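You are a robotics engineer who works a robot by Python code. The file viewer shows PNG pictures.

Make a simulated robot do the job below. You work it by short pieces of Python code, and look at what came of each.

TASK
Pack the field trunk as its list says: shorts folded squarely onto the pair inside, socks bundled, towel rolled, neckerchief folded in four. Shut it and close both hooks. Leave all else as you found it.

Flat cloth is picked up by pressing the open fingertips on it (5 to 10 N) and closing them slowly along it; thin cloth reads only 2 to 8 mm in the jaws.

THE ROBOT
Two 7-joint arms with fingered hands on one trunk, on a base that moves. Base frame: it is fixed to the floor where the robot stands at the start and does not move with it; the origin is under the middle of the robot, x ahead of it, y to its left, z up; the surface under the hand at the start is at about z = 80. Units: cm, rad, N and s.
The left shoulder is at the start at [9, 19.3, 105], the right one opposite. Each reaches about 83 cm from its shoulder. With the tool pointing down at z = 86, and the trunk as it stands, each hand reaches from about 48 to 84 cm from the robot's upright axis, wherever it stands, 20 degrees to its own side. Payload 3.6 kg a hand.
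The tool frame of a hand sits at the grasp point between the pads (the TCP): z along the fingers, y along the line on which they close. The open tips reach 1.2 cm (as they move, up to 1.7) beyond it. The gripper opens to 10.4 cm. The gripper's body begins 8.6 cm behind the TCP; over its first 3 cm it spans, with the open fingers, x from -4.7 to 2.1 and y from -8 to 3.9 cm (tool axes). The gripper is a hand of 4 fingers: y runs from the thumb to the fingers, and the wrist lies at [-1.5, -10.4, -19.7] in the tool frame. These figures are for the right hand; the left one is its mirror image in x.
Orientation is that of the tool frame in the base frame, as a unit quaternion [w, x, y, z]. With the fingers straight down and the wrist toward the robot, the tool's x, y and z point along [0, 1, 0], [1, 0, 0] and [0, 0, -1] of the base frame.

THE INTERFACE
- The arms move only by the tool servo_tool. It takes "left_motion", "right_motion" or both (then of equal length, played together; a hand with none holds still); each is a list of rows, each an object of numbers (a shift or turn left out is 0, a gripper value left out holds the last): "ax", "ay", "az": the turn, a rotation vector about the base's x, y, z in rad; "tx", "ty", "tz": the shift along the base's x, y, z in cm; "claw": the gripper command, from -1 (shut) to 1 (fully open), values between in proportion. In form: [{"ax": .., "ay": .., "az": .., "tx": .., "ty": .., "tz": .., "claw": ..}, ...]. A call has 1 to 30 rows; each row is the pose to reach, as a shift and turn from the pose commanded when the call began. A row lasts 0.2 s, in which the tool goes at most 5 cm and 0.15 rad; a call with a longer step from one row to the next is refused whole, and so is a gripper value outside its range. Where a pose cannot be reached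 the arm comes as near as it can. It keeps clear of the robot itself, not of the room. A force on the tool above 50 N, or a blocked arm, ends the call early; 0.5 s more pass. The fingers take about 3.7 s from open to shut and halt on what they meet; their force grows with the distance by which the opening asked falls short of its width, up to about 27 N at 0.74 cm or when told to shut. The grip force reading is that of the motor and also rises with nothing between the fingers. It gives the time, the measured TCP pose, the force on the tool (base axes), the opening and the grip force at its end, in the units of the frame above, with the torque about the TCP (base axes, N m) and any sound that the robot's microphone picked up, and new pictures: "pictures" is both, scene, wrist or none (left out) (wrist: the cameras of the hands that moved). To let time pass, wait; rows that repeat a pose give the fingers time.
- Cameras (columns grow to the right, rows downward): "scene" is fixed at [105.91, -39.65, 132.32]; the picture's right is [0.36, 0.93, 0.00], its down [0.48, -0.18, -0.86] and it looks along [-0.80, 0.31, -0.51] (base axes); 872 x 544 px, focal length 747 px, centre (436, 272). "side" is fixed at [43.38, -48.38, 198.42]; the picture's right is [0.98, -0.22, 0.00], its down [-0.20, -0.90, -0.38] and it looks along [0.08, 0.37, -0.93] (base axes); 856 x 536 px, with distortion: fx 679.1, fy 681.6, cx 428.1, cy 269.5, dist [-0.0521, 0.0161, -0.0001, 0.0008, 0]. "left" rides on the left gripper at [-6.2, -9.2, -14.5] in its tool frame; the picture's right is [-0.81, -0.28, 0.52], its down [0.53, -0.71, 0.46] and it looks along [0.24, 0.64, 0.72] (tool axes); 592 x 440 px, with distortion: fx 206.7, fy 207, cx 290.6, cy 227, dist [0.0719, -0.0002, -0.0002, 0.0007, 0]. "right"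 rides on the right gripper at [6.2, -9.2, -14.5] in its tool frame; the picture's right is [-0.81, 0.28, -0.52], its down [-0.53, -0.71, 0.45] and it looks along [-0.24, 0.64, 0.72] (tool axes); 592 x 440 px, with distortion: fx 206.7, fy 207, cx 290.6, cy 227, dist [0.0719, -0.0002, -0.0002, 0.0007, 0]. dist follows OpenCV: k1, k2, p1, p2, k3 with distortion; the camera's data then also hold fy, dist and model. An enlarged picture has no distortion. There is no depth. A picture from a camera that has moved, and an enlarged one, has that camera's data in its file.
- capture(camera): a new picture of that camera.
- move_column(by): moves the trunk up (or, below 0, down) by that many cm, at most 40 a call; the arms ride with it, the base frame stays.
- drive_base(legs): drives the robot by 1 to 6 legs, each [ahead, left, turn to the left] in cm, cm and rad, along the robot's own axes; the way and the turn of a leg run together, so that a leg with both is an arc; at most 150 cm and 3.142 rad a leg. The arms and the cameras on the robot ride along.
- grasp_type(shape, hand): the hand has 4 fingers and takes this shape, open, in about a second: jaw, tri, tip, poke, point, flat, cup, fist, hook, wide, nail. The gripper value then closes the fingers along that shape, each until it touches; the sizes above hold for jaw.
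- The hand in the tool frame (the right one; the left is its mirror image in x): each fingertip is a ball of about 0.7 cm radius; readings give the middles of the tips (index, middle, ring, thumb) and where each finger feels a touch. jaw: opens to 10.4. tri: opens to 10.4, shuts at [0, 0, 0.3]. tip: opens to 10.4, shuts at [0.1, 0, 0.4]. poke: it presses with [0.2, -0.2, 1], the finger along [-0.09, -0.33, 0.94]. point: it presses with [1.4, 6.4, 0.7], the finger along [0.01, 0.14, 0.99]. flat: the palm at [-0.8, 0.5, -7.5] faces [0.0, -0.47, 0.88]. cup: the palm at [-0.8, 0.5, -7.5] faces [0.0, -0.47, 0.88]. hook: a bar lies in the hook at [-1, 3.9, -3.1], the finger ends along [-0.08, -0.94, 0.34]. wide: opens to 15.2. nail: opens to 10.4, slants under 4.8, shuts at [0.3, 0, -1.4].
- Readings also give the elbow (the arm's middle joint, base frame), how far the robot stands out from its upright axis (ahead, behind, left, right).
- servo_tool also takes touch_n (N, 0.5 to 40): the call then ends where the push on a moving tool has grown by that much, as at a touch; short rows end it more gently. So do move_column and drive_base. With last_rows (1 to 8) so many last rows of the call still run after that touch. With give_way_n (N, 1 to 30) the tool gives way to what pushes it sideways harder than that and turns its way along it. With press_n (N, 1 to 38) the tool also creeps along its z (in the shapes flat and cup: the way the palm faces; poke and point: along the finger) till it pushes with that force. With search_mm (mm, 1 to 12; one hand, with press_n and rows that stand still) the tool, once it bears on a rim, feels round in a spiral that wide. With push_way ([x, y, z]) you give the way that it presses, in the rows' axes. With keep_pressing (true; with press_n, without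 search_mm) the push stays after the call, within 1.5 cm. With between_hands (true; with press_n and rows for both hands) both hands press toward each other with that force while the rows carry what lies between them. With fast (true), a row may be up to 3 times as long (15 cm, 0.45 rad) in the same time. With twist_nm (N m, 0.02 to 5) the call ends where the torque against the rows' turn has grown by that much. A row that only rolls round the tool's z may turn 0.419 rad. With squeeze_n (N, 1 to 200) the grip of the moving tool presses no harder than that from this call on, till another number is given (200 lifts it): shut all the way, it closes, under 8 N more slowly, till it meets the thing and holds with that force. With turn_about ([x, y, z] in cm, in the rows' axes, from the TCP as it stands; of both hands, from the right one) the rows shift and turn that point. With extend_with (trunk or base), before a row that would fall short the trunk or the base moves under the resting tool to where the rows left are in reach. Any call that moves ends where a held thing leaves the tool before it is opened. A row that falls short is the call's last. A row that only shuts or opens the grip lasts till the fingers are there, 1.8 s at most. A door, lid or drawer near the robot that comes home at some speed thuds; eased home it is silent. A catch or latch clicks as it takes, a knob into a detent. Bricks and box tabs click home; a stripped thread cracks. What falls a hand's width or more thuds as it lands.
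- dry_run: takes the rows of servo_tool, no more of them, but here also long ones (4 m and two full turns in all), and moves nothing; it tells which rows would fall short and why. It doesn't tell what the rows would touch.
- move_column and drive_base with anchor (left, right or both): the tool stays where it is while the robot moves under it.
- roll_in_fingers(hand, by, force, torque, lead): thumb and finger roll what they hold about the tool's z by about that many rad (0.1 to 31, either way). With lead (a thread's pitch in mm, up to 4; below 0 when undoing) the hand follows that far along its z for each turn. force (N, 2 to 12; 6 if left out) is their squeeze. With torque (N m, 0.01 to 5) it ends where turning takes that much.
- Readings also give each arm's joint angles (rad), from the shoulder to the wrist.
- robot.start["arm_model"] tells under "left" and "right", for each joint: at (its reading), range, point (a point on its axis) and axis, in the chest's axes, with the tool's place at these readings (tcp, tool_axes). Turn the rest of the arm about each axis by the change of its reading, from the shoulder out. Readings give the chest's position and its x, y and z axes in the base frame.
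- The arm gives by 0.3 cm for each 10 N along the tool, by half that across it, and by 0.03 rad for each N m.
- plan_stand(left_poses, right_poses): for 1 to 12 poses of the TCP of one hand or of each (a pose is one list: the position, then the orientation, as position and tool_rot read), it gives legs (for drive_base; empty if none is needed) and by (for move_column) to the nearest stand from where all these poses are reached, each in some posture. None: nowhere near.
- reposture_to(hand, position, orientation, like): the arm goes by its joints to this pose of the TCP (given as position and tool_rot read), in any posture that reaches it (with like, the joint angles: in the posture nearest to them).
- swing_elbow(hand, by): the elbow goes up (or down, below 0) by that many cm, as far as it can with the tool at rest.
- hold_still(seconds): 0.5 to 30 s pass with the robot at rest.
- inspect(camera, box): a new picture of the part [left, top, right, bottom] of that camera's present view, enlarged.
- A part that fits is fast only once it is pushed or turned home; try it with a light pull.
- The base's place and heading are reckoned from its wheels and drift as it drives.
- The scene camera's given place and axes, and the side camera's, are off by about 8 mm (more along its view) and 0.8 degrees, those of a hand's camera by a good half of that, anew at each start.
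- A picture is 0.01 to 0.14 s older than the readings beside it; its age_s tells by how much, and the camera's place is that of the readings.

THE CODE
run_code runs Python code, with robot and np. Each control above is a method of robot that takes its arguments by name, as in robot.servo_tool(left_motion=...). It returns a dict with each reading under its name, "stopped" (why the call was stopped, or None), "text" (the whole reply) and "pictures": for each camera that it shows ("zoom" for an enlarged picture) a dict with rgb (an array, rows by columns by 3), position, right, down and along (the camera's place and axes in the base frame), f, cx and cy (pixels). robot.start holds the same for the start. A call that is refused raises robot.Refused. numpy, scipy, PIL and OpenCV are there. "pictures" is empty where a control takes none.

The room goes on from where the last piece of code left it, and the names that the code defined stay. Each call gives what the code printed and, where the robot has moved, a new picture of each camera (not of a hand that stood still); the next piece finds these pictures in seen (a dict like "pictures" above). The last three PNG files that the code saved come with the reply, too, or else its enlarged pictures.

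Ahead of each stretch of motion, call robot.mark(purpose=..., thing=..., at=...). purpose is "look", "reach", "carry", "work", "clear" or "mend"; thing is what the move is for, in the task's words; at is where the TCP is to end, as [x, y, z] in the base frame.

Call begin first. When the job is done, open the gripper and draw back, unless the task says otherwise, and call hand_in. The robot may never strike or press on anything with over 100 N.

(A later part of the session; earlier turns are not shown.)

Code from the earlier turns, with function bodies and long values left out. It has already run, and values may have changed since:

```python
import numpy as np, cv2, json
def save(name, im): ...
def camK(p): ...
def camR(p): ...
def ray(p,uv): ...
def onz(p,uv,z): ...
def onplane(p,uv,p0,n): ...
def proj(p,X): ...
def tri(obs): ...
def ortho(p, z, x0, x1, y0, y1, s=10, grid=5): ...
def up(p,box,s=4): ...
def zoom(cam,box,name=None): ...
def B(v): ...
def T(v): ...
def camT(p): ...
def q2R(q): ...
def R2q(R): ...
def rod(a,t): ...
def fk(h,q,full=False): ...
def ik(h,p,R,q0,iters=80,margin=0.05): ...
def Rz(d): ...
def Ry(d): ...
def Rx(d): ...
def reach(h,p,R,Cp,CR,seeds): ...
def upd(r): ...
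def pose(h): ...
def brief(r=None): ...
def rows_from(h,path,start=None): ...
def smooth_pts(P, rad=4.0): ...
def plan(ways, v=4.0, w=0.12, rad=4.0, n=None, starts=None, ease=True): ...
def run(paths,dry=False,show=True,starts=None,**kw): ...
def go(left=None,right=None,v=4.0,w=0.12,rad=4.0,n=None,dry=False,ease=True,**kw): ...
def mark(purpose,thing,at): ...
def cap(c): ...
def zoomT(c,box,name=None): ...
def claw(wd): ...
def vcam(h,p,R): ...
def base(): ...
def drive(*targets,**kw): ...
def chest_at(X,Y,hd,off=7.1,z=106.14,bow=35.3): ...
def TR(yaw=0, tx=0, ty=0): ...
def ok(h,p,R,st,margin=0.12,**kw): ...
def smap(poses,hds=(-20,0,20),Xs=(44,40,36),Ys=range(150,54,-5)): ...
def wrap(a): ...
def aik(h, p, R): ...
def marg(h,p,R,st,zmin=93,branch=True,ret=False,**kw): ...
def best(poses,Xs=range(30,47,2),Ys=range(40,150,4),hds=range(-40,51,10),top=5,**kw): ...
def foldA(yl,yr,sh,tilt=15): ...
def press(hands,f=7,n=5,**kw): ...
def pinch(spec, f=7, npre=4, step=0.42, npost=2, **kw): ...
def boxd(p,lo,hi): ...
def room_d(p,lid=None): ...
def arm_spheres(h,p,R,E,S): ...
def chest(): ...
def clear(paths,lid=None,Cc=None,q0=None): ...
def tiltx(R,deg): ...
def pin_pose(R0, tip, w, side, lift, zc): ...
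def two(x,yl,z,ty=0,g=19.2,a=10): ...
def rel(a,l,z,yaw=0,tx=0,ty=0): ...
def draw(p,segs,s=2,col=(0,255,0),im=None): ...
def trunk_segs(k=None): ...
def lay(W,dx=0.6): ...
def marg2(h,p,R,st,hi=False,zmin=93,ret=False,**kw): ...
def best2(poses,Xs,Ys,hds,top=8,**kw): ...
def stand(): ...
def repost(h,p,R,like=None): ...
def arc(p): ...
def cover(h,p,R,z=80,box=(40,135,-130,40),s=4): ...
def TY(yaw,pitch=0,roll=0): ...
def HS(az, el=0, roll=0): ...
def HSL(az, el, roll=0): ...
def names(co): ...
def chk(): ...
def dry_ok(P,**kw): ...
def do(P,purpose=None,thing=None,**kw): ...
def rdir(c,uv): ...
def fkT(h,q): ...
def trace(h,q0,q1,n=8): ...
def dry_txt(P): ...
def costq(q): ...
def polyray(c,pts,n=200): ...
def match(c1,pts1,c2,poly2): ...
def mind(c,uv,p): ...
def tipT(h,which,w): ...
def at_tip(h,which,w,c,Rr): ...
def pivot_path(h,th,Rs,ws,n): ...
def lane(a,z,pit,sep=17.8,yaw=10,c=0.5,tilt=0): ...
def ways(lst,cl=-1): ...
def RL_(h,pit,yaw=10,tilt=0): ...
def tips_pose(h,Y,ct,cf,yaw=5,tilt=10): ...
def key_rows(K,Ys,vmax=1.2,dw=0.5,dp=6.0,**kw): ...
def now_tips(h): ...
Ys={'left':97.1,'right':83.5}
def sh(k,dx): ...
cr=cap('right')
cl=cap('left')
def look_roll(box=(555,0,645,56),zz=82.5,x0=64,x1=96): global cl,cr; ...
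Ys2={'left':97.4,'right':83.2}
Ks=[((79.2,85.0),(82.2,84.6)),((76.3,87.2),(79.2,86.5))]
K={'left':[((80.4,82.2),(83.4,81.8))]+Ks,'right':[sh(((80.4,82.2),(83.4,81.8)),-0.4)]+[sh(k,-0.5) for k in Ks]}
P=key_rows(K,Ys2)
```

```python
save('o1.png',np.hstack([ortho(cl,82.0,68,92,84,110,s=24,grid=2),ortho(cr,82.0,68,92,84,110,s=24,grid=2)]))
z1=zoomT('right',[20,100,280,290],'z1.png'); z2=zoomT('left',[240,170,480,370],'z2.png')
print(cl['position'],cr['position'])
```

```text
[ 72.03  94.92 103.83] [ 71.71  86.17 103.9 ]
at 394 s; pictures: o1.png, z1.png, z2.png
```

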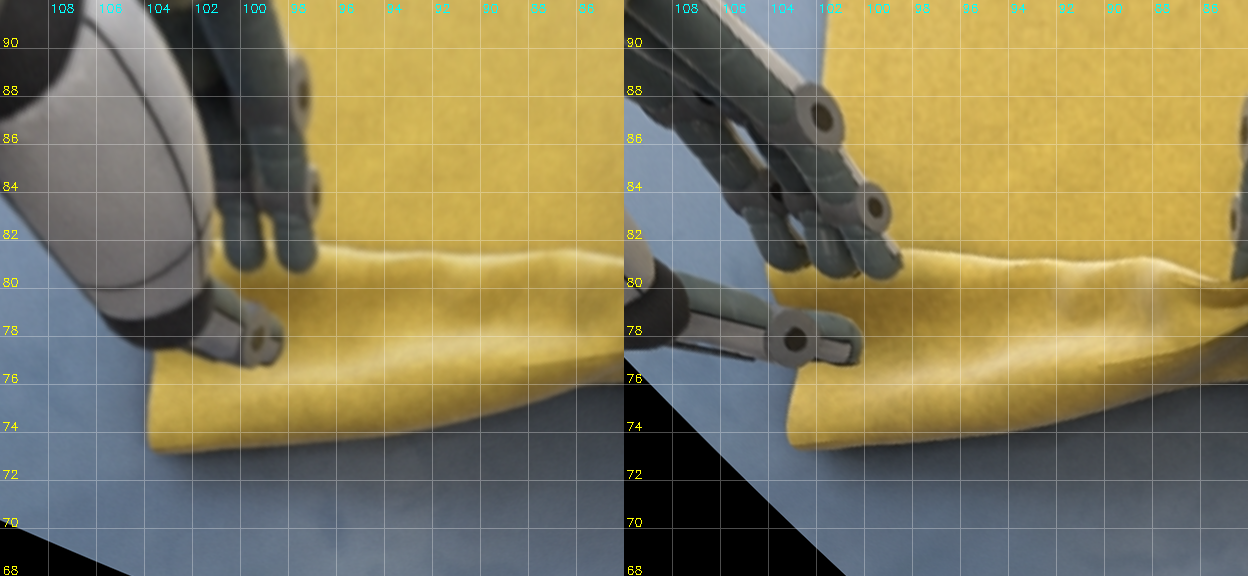

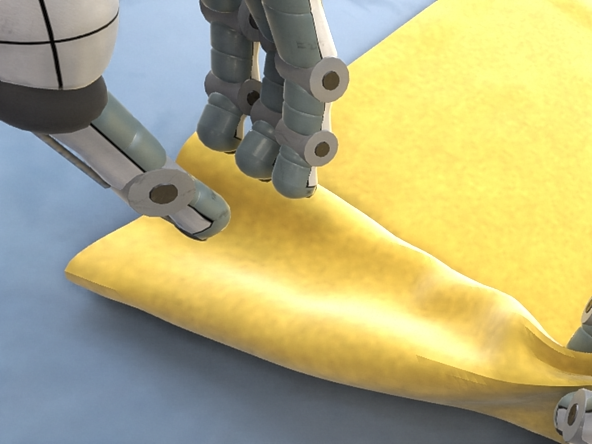

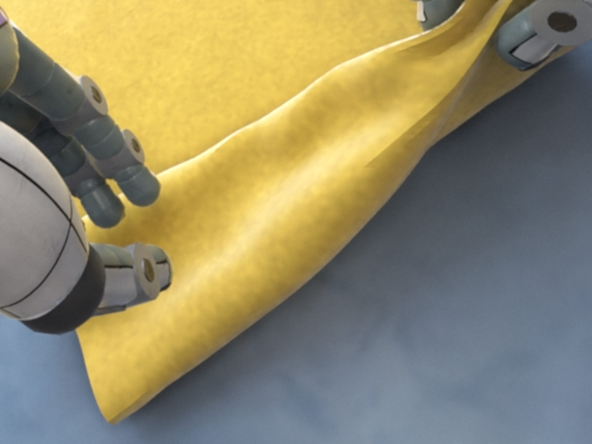

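```python
K={'left':[now_tips('left'),((76.2,85.6),(83.2,86.0)),((76.0,82.3),(83.3,81.75)),((78.0,82.0),(80.3,81.8))]}
P=key_rows(K,{'left':97.6})
last=P['left'][-1]; P['left']+=[(last[0],last[1],-1)]*2
pR,RR=pose('right'); n=len(P['left'])
P['right']=[(pR,RR,-1)]*n
do(P,'mend','towel',squeeze_n=10)
cr=cap('right'); z1=zoomT('right',[20,100,280,290],'z1.png')
```

```text
L T [79.27 97.5  82.2 ] y [ 0.99 -0.13 -0.07] z [-0.09 -0.17 -0.98] F [ 0.21 -0.46 -0.1 ] w 1.18 ff 10.3 q [ 1.81  0.65 -1.17  1.79  0.92 -1.32  1.04]
R T [77.65 83.1  86.88] y [ 0.98  0.05 -0.21] z [-0.21  0.18 -0.96] F [-0.31 -1.02 -0.4 ] w 0.67 ff 10.1 q [ 2.19  0.67 -1.5   1.71  1.32 -1.25  1.06]
t 400.3 base T [20.   93.03] hd -2.1 chest [ 27.3   92.48 106.35] bow 35.2 col [-28.0, 25.6]
   > left joints allow a turn about the tool's z of: [2.269, -2.269]
   > right joints allow a turn about the tool's z of: [1.92, -2.094]
at 401 s; pictures: scene, right, left, side, z1.png
```

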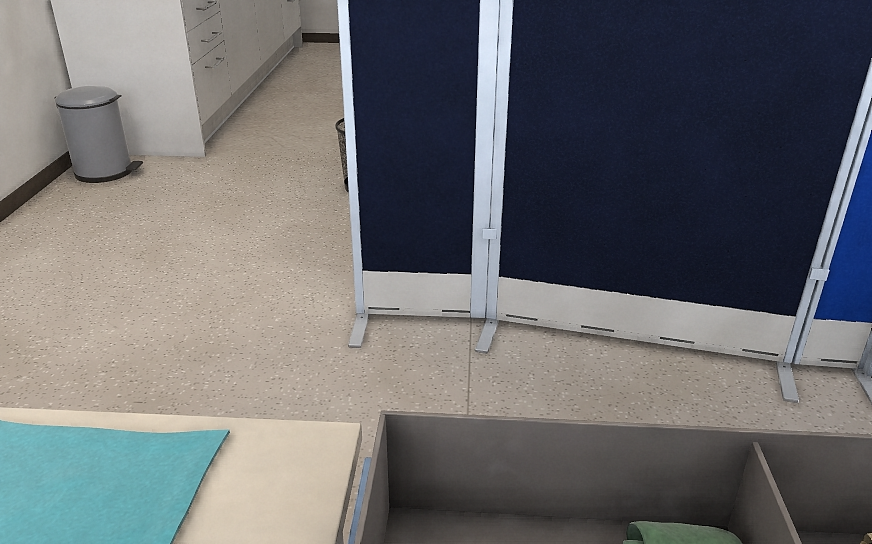

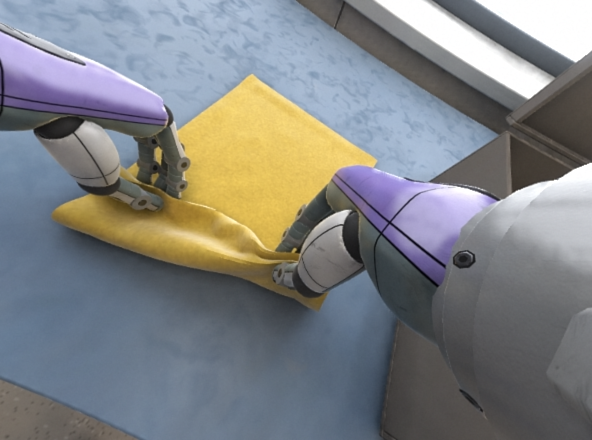

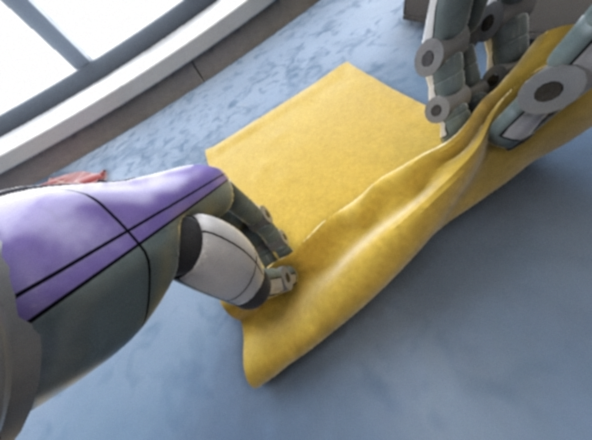

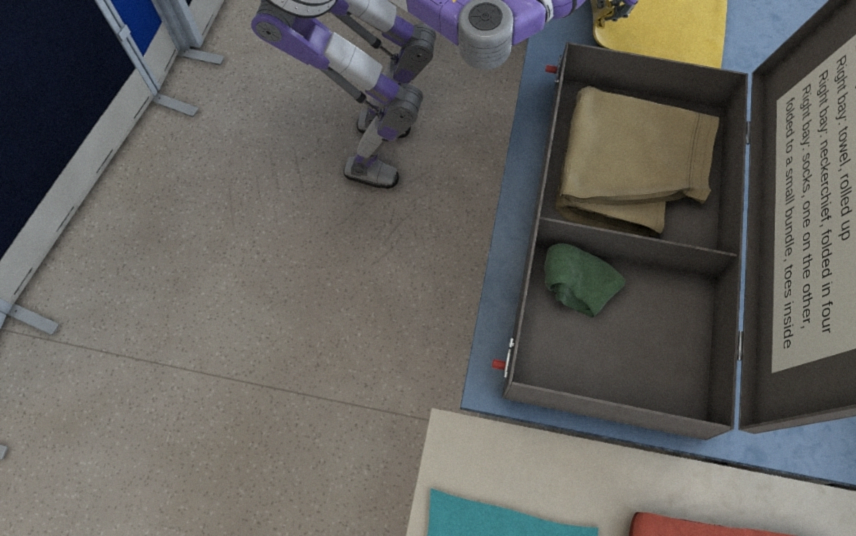

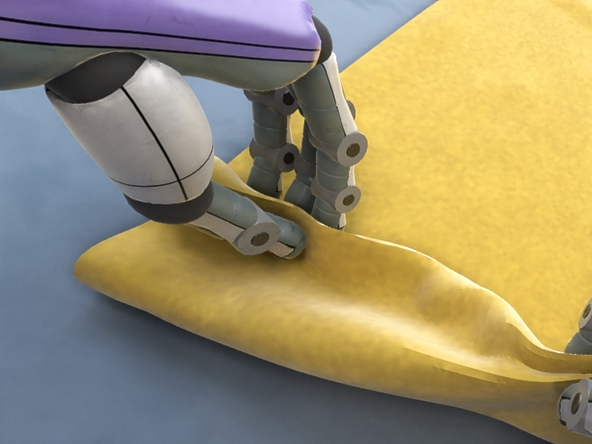

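```python
def PW(h,X,Y,z,pit,cl=-1): return (np.array([X,Y,z],float),RL_(h,pit,5,10),cl)
W={'left':[PW('left',77.5,97.7,86.2,-10),PW('left',74.6,97.8,85.3,-18),PW('left',73.4,97.8,82.7,-22)],
   'right':[PW('right',77.2,83.1,86.8,-14),PW('right',74.8,83.1,85.3,-26),PW('right',73.6,83.2,83.1,-35)]}
P=plan(W,v=1.3,w=0.1,rad=1.5); print(len(P['left']))
do(P,'work','towel')
look_roll(box=(545,0,635,56),zz=82.5)
```

```text
10
L T [73.31 97.8  82.68] y [ 0.92 -0.12 -0.37] z [-0.38 -0.16 -0.91] F [ 0.31 -0.19 -0.9 ] w 0.91 ff 9.7 q [ 1.85  0.64 -1.15  1.78  1.21 -1.53  1.05]
R T [73.59 83.17 83.14] y [ 0.83  0.05 -0.56] z [-0.56  0.19 -0.81] F [-0.35 -0.93 -0.3 ] w 0.67 ff 10.7 q [ 2.12  0.59 -1.49  1.5   1.59 -1.43  0.94]
t 403.0 base T [19.99 93.02] hd -2.1 chest [ 27.3   92.48 106.35] bow 35.2 col [-28.0, 25.6]
   > left joints allow a turn about the tool's z of: [2.269, -2.094]
   > right joints allow a turn about the tool's z of: [1.571, -1.745]
at 403 s; pictures: scene, right, left, side, z1.png, o1.png
```

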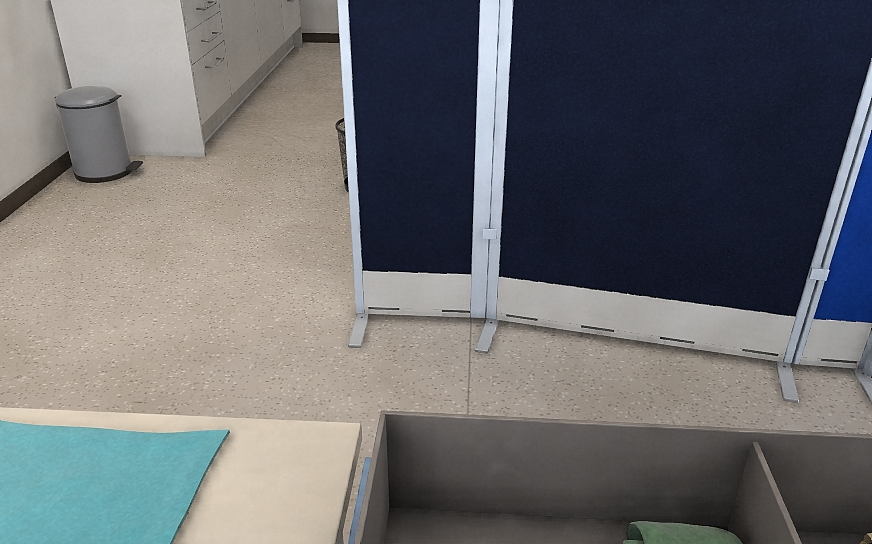

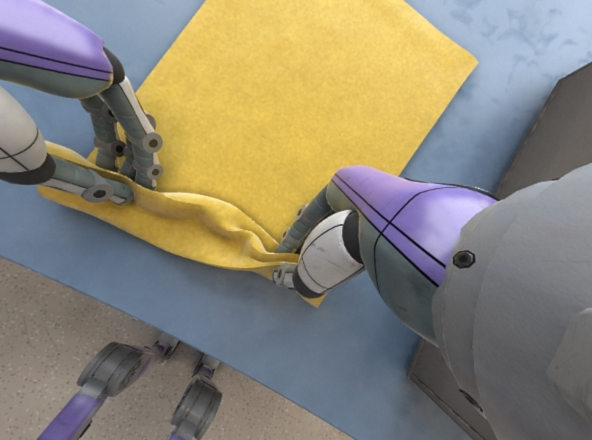

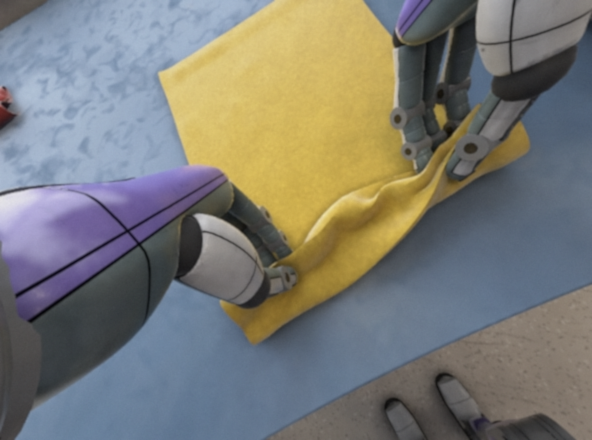

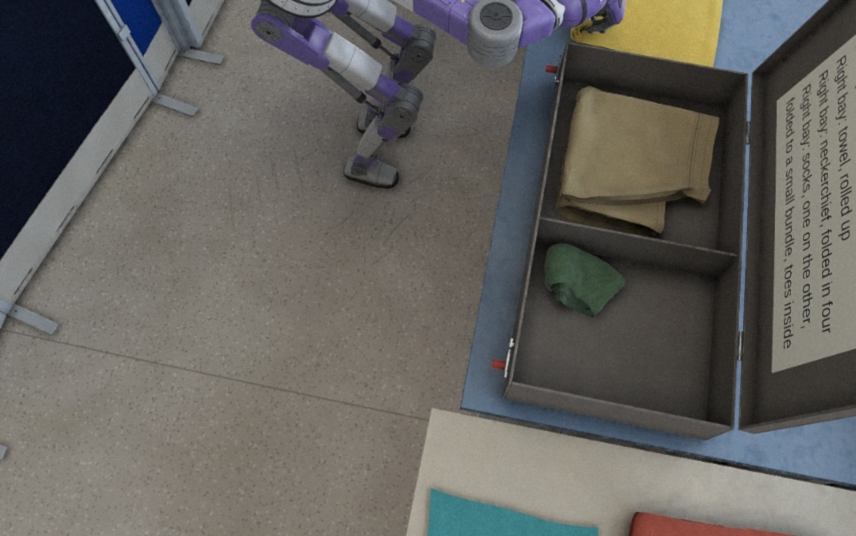

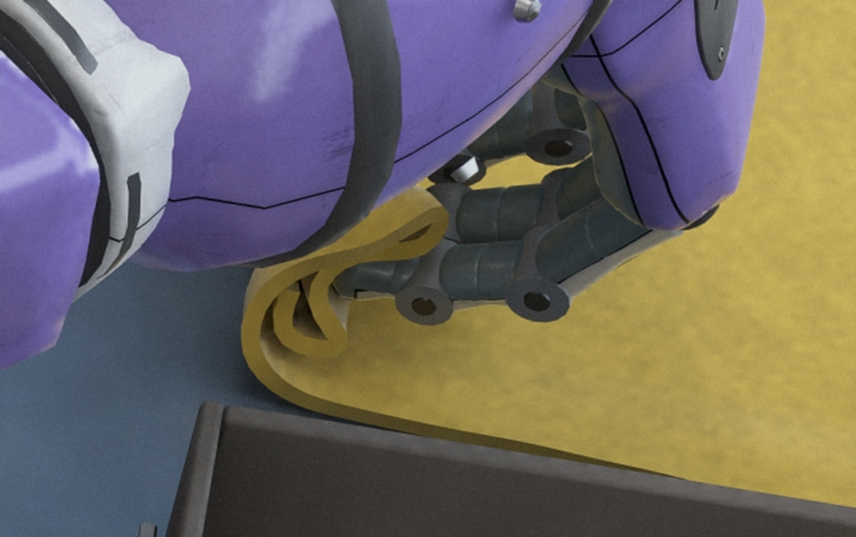

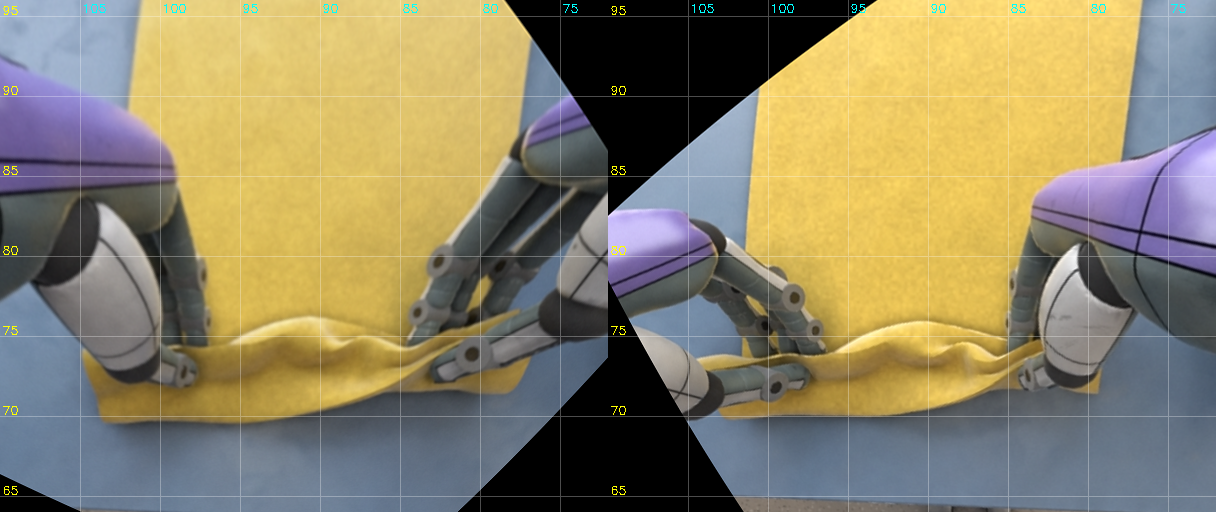

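```python
tl,tr_=now_tips('left'),now_tips('right'); print(tl,tr_)
K={'left':[tl,((72.4,82.6),(75.6,81.9)),((72.7,82.3),(78.0,81.9))],
   'right':[tr_,((72.9,83.1),(75.9,81.8)),((73.2,82.8),(78.6,81.7))]}
Ys={'left':97.75,'right':83.15}
P=key_rows(K,Ys,dw=0.4); print(len(P['left']))
do(P,'work','towel')
look_roll(box=(545,0,635,56),zz=82.5)
```

```text
((np.float64(72.7299548343196), np.float64(82.78016419240886)), (np.float64(74.28082936844285), np.float64(81.8600414582831))) ((np.float64(72.59339131428644), np.float64(83.56383801795131)), (np.float64(74.15031648876335), np.float64(82.31197464402574)))
10
L T [75.4  97.79 82.46] y [ 0.99 -0.12 -0.06] z [-0.08 -0.17 -0.98] F [ 0.12 -0.5  -0.5 ] w 3.77 ff 0.1 q [ 1.8   0.72 -1.19  1.97  0.9  -1.37  1.15]
R T [76.01 83.03 82.53] y [ 0.98  0.05 -0.18] z [-0.19  0.18 -0.97] F [-0.8  -1.13 -0.5 ] w 4.08 ff 0.0 q [ 2.11  0.72 -1.54  1.81  1.19 -1.19  1.15]
t 405.6 base T [19.98 93.03] hd -2.1 chest [ 27.29  92.48 106.37] bow 35.2 col [-28.0, 25.6]
   > left joints allow a turn about the tool's z of: [3.491, -2.269]
   > right joints allow a turn about the tool's z of: [2.269, -2.269]
at 406 s; pictures: scene, right, left, side, z1.png, o1.png
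```

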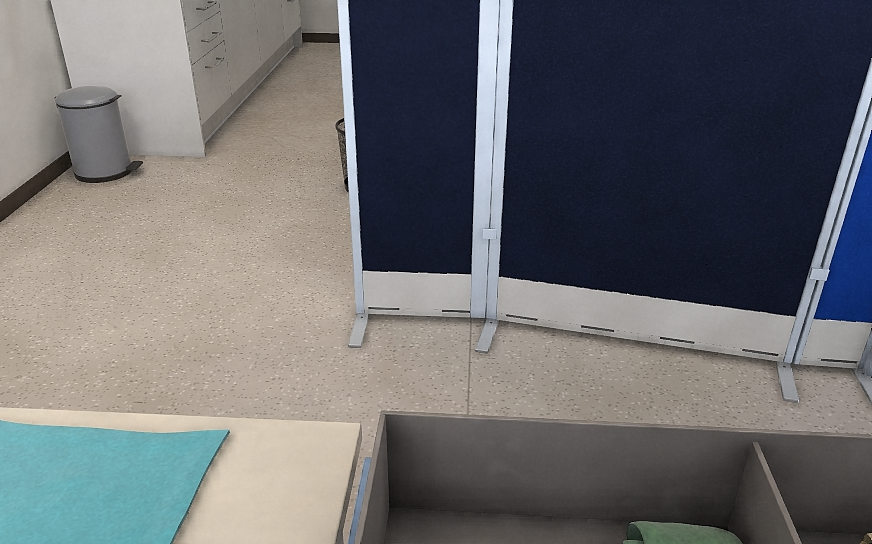

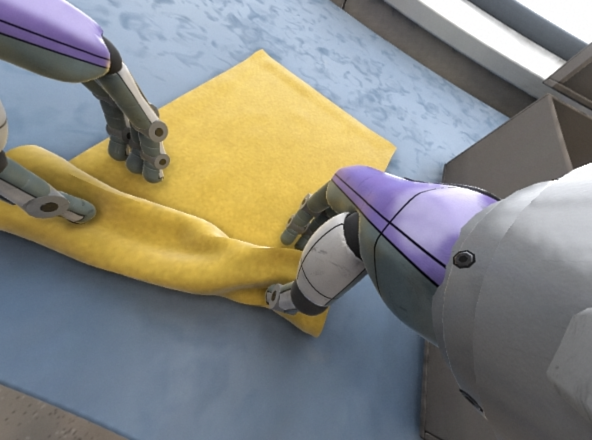

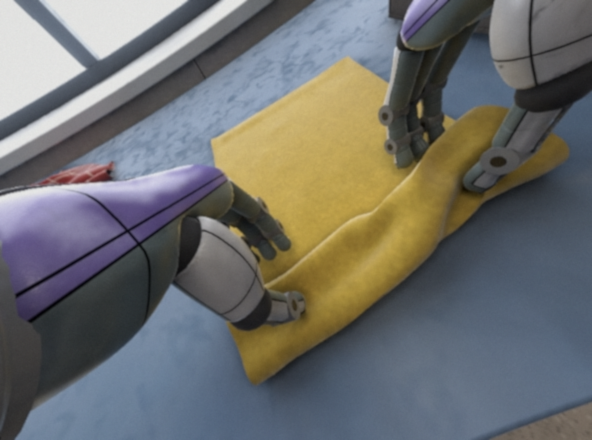

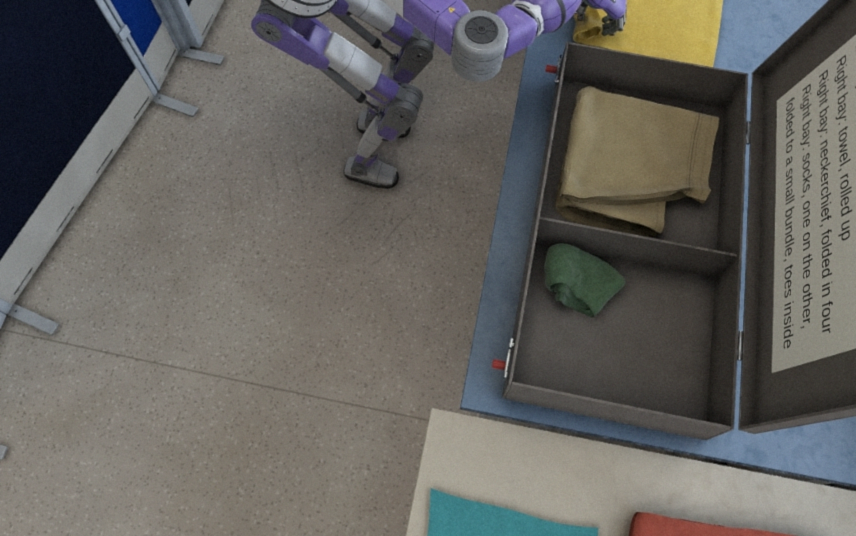

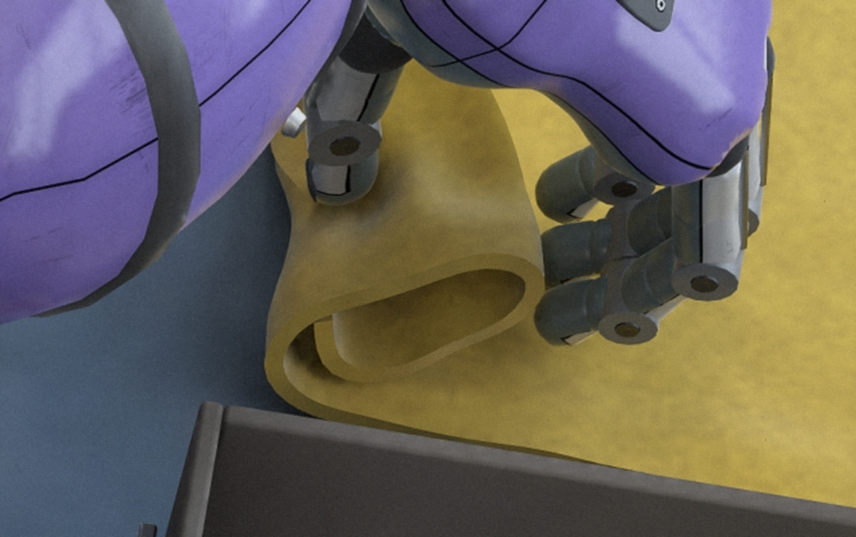

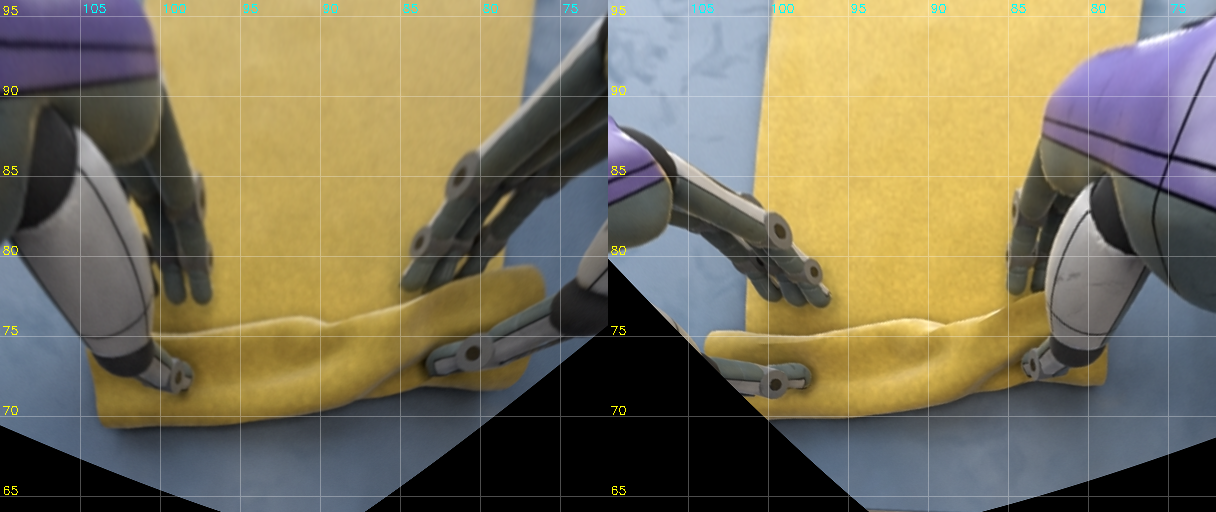

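```python
tl=now_tips('left')
K={'left':[tl,((72.0,84.2),(77.2,85.2)),((68.6,83.6),(73.0,85.2)),((68.6,80.95),(72.9,82.3)),((70.0,81.0),(72.0,81.9))]}
P=key_rows(K,{'left':97.6},vmax=1.5); last=P['left'][-1]; P['left']+=[(last[0],last[1],-1)]*2
print(len(P['left']),dry_txt(P))
do(P,'work','towel',squeeze_n=10)
cr=cap('right'); z1=zoomT('right',[0,100,280,310],'z1.png')
```

```text
15 dry: every row is in reach
L T [70.96 97.8  81.79] y [ 0.9  -0.11  0.42] z [ 0.4  -0.19 -0.9 ] F [ 0.37 -0.82  1.6 ] w 1.06 ff 9.7 q [ 1.54  0.86 -1.31  2.39  0.08 -1.33  1.44]
R T [75.99 83.06 82.54] y [ 0.98  0.05 -0.19] z [-0.19  0.18 -0.96] F [-0.45 -1.19 -0.4 ] w 4.08 ff 0.1 q [ 2.11  0.72 -1.54  1.81  1.19 -1.19  1.14]
t 409.2 base T [20.   93.03] hd -2.1 chest [ 27.3   92.48 106.37] bow 35.2 col [-28.0, 25.6]
   > left joints allow a turn about the tool's z of: [1.222, -0.698]
at 409 s; pictures: scene, left, side, z1.png
```

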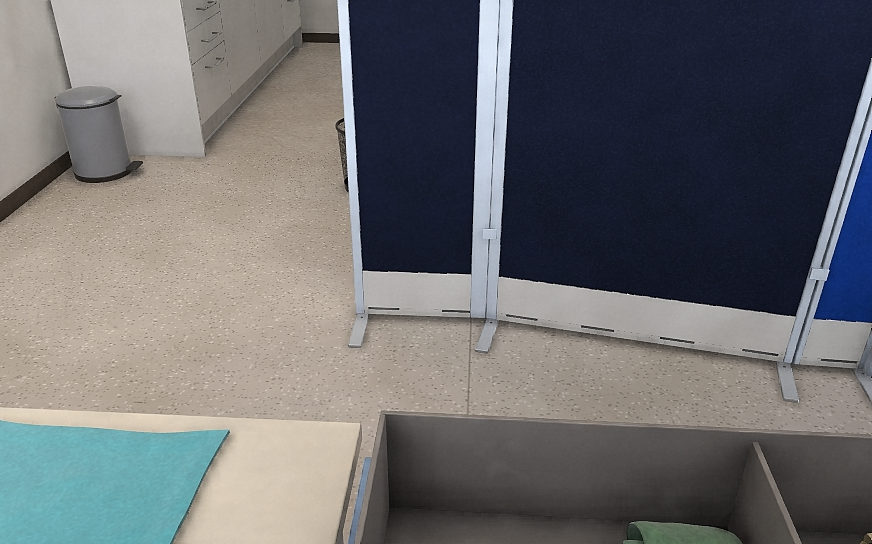

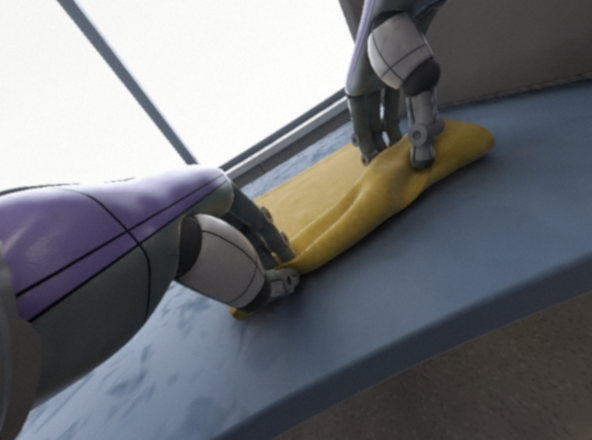

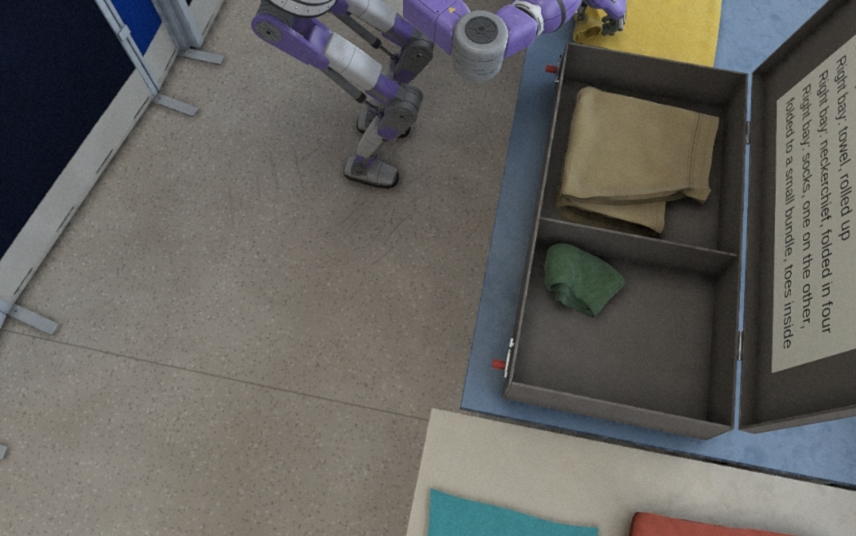

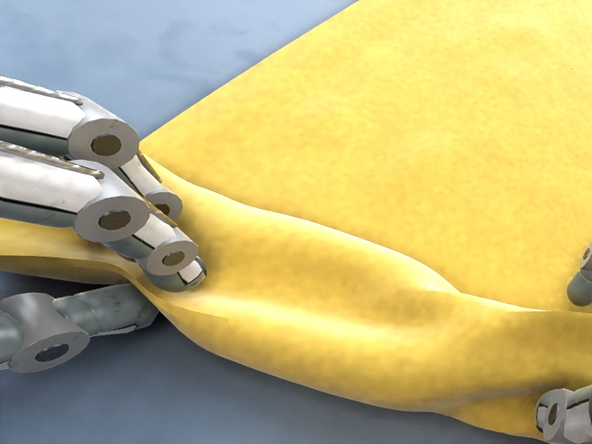

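```python
W={'left':[PW('left',72.8,97.7,85.2,12),PW('left',76.0,97.5,87.3,-4),PW('left',78.8,97.4,85.6,-16),PW('left',78.8,97.4,83.4,-22)]}
P=plan(W,v=1.4,w=0.1,rad=1.5); print(len(P['left']))
do(P,'work','towel')
look_roll(box=(545,0,635,56),zz=82.5)
```

```text
12
L T [78.79 97.42 83.33] y [ 0.93 -0.13 -0.36] z [-0.37 -0.16 -0.91] F [ 0.65 -0.47 -0.5 ] w 0.48 ff 9.9 q [ 1.91  0.54 -1.17  1.51  1.23 -1.48  0.89]
R T [76.   83.07 82.54] y [ 0.98  0.05 -0.19] z [-0.19  0.18 -0.96] F [-0.59 -1.37 -0.1 ] w 4.08 ff 0.0 q [ 2.11  0.72 -1.54  1.81  1.19 -1.19  1.14]
t 412.0 base T [19.99 93.02] hd -2.1 chest [ 27.3   92.48 106.37] bow 35.2 col [-28.0, 25.6]
   > left joints allow a turn about the tool's z of: [1.571, -1.571]
at 412 s; pictures: scene, left, side, z1.png, o1.png
```

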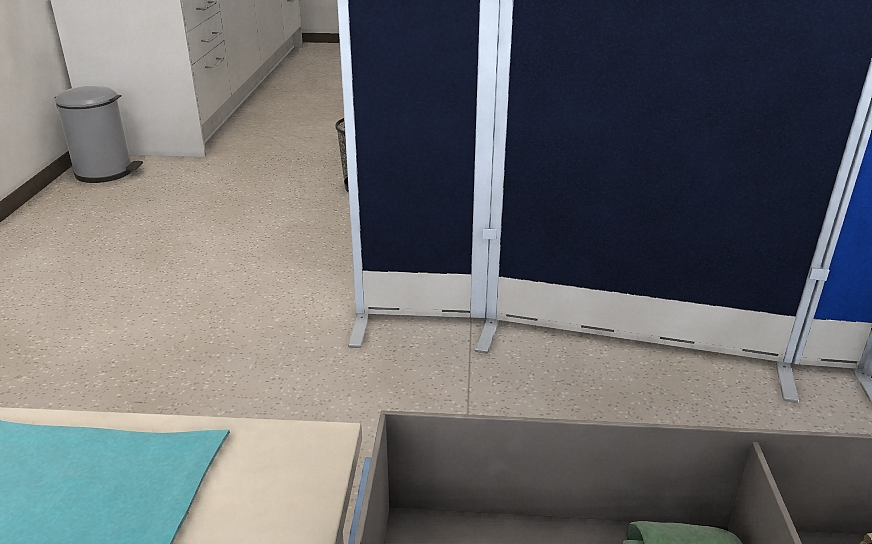

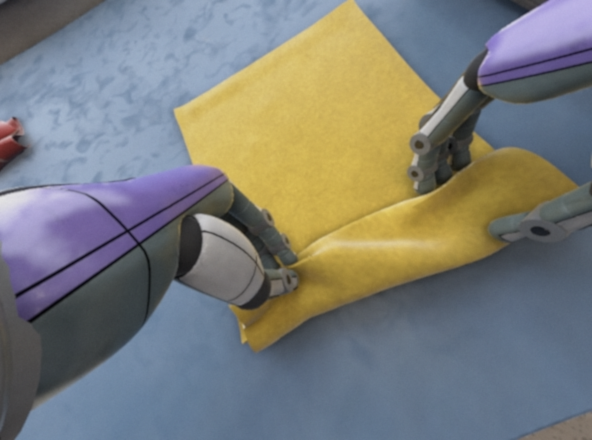

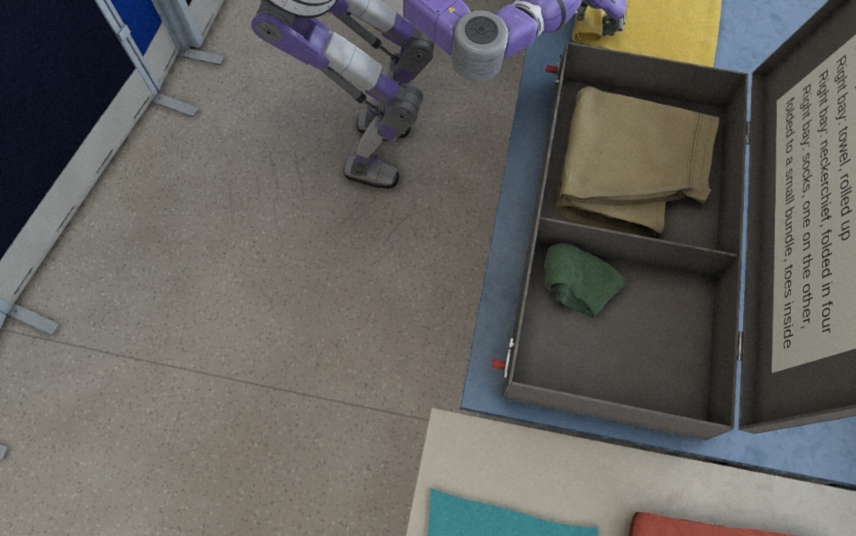

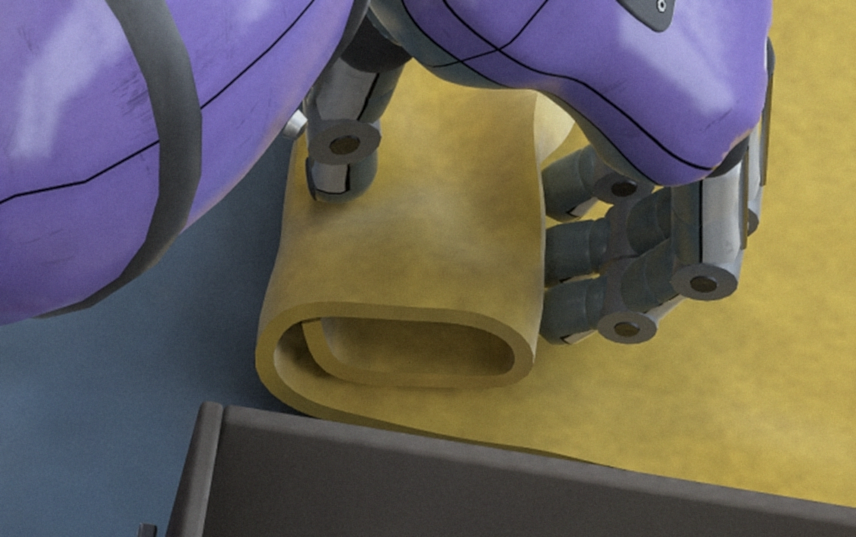

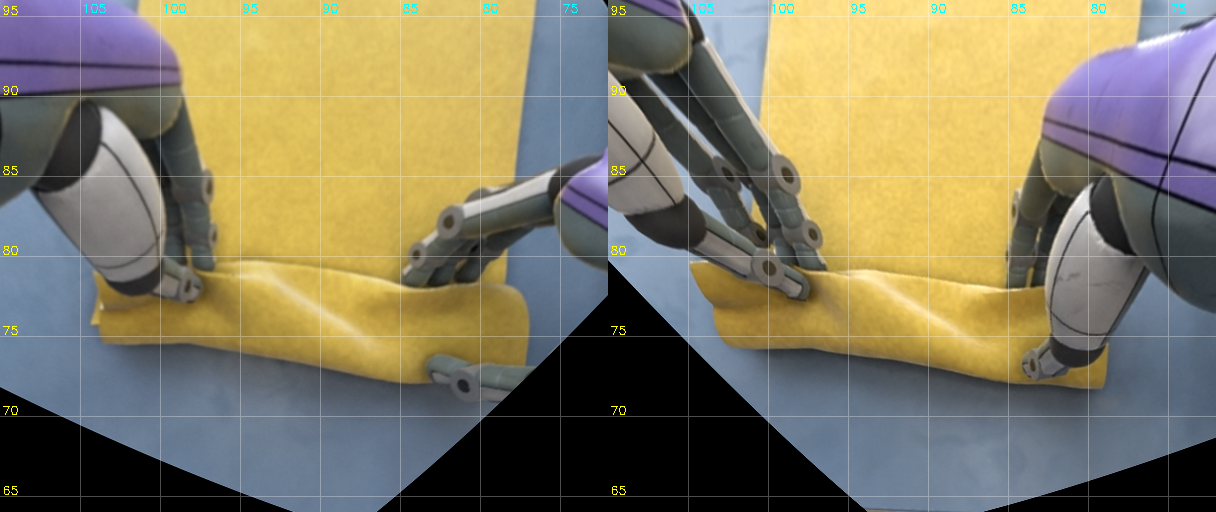

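```python
tl,tr_=now_tips('left'),now_tips('right'); print(tl,tr_)
Ys={'left':97.3,'right':83.6}
K={'left':[tl,((78.2,83.5),(82.6,82.9)),((77.3,85.6),(82.6,85.8)),((73.0,85.0),(77.6,86.6))],
   'right':[tr_,((73.4,83.2),(79.4,82.3)),((73.0,85.3),(79.0,85.5)),((70.7,85.0),(75.3,86.6))]}
P=key_rows(K,Ys,dw=0.45,vmax=1.6); print(len(P['left']))
do(P,'work','towel')
look_roll(box=(550,0,640,56),zz=82.0)
```

```text
((np.float64(77.81212949104301), np.float64(83.49792363751205)), (np.float64(79.46806945501535), np.float64(82.73247338586202))) ((np.float64(73.17576059817998), np.float64(82.74604356535454)), (np.float64(78.56031003641414), np.float64(81.6543545453)))
13
L T [75.16 97.32 86.13] y [ 0.93 -0.12  0.34] z [ 0.32 -0.18 -0.93] F [-0.28 -0.35  0.1 ] w 3.53 ff 0.0 q [ 1.75  0.8  -1.24  2.25  0.42 -1.34  1.33]
R T [72.89 83.65 86.1 ] y [0.94 0.04 0.34] z [ 0.33  0.17 -0.93] F [-0.12 -0.94  0.2 ] w 3.55 ff 0.0 q [ 2.04  0.87 -1.58  2.32  0.43 -1.27  1.57]
t 415.0 base T [19.98 93.03] hd -2.1 chest [ 27.32  92.47 106.24] bow 35.3 col [-28.0, 25.6]
   > left joints allow a turn about the tool's z of: [4.189, -1.571]
   > right joints allow a turn about the tool's z of: [1.571, -0.873]
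at 415 s; pictures: scene, right, left, side, z1.png, o1.png
```

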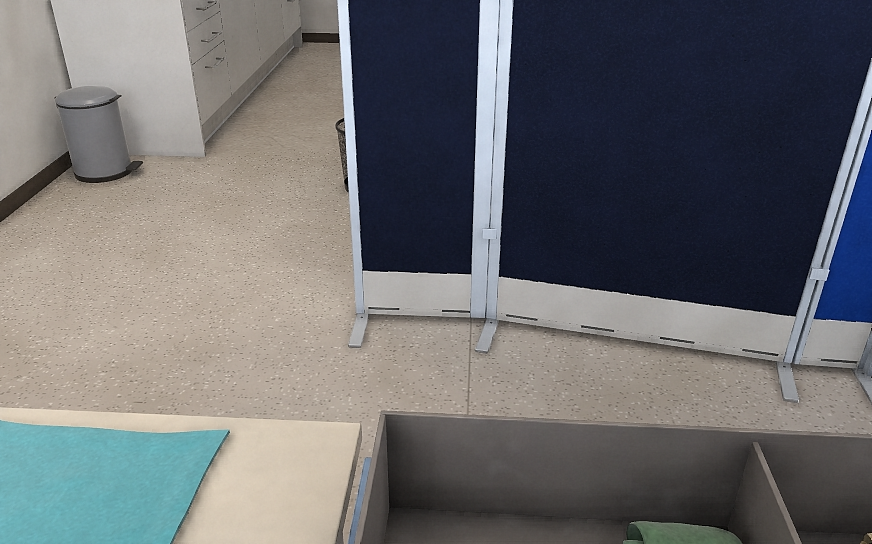

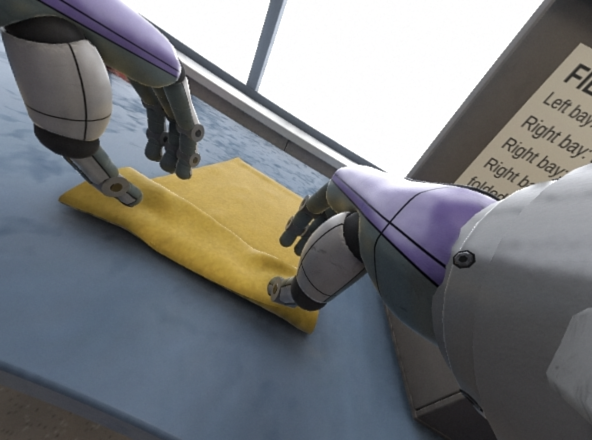

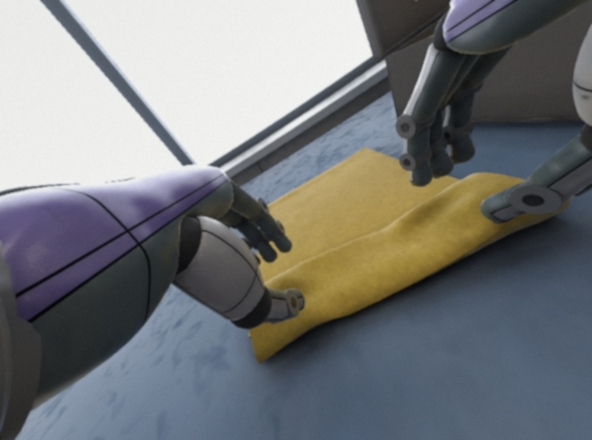

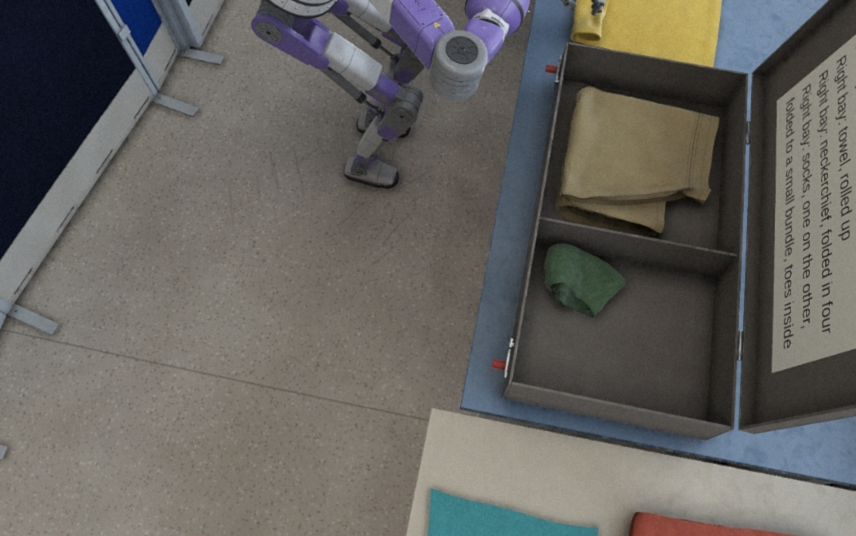

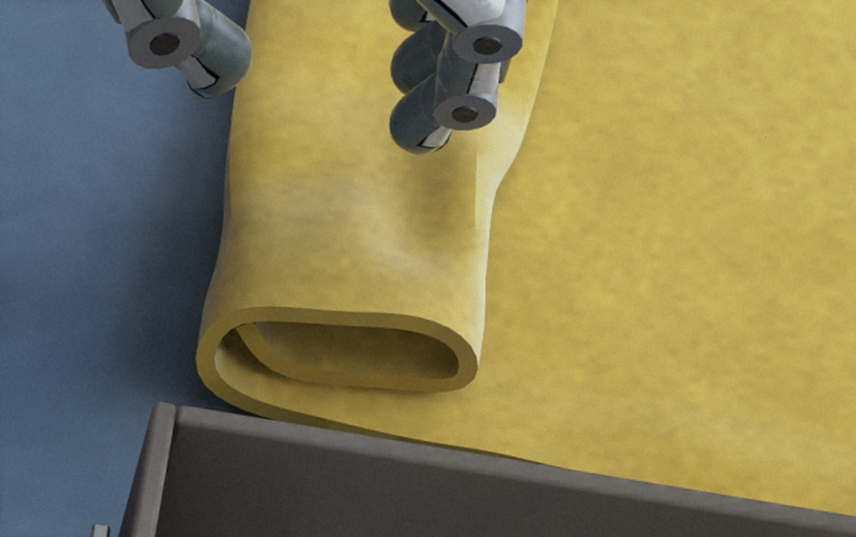

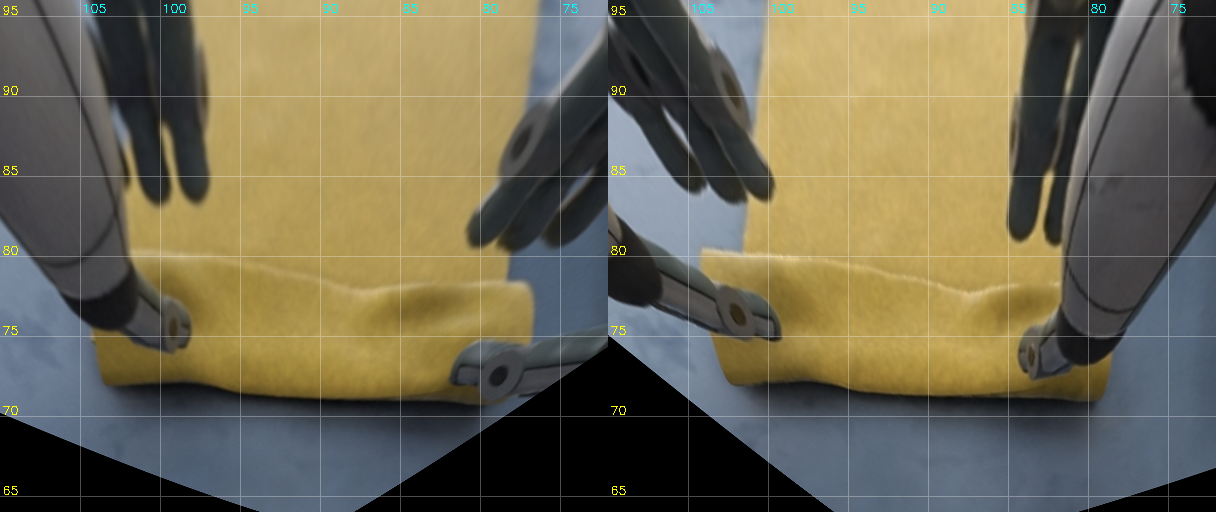

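```python
def grip_rear(Xr,top=82.6,bite=3.3,cz=82.2,wd=2.2,sq=8):
    K={}
    for h in ('left','right'):
        x=Xr[h]
        K[h]=[now_tips(h),((x-1.3,top+0.6),(x+bite+0.2,top+2.2)),((x-1.2,80.95),(x+bite,top)),((x+0.3,81.0),(x+0.3+wd,cz))]
    P=key_rows(K,Ys,vmax=1.4)
    for h in P: P[h]+=[(P[h][-1][0],P[h][-1][1],-1)]*2
    return P
Xr={'left':72.3,'right':71.4}
P=grip_rear(Xr); print(len(P['left']),dry_txt(P))
do(P,'work','towel',squeeze_n=8)
W={}
for h,dx in (('left',0.7),('right',0)):
    x=Xr[h]; y=Ys[h]
    W[h]=[PW(h,x+3.0,y,85.0,14),PW(h,x+6.0+dx/2,y-0.3,87.0,-4),PW(h,x+9.2+dx,y-0.6,86.0,-20),PW(h,x+10.0+dx,y-0.7,84.2,-28)]
P=plan(W,v=1.4,w=0.1,rad=1.5); print(len(P['left']))
do(P,'work','towel')
look_roll(box=(570,0,660,56),zz=83)
```

```text
11 dry: every row is in reach
L T [73.63 97.36 81.91] y [ 0.86 -0.12  0.49] z [ 0.46 -0.2  -0.86] F [ 0.3  -0.41  0.8 ] w 1.13 ff 8.2 q [ 1.56  0.84 -1.33  2.31 -0.01 -1.26  1.45]
R T [72.68 83.67 81.93] y [0.87 0.05 0.49] z [ 0.47  0.16 -0.87] F [ 0.45 -1.    2.  ] w 0.91 ff 7.7 q [ 1.88  0.87 -1.69  2.33  0.01 -1.26  1.68]
t 418.0 base T [19.99 93.02] hd -2.1 chest [ 27.29  92.48 106.33] bow 35.2 col [-28.0, 25.6]
   > left joints allow a turn about the tool's z of: [1.396, -1.396]
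   > right joints allow a turn about the tool's z of: [1.396, -5.934]
13
L T [83.02 96.6  84.15] y [ 0.88 -0.12 -0.45] z [-0.47 -0.16 -0.87] F [-0.22 -1.2  -0.8 ] w 0.98 ff 8.2 q [ 1.99  0.36 -1.16  1.1   1.3  -1.53  0.69]
R T [81.38 82.93 84.15] y [ 0.89  0.06 -0.45] z [-0.45  0.19 -0.87] F [-0.33 -0.48 -0.3 ] w 0.12 ff 8.0 q [ 2.16  0.45 -1.51  1.19  1.56 -1.36  0.74]
t 421.1 base T [19.99 93.02] hd -2.1 chest [ 27.3   92.48 106.39] bow 35.2 col [-28.0, 25.6]
   > left joints allow a turn about the tool's z of: [1.047, -1.047]
   > right joints allow a turn about the tool's z of: [1.222, -1.222]
at 421 s; pictures: scene, right, left, side, z1.png, o1.png
```

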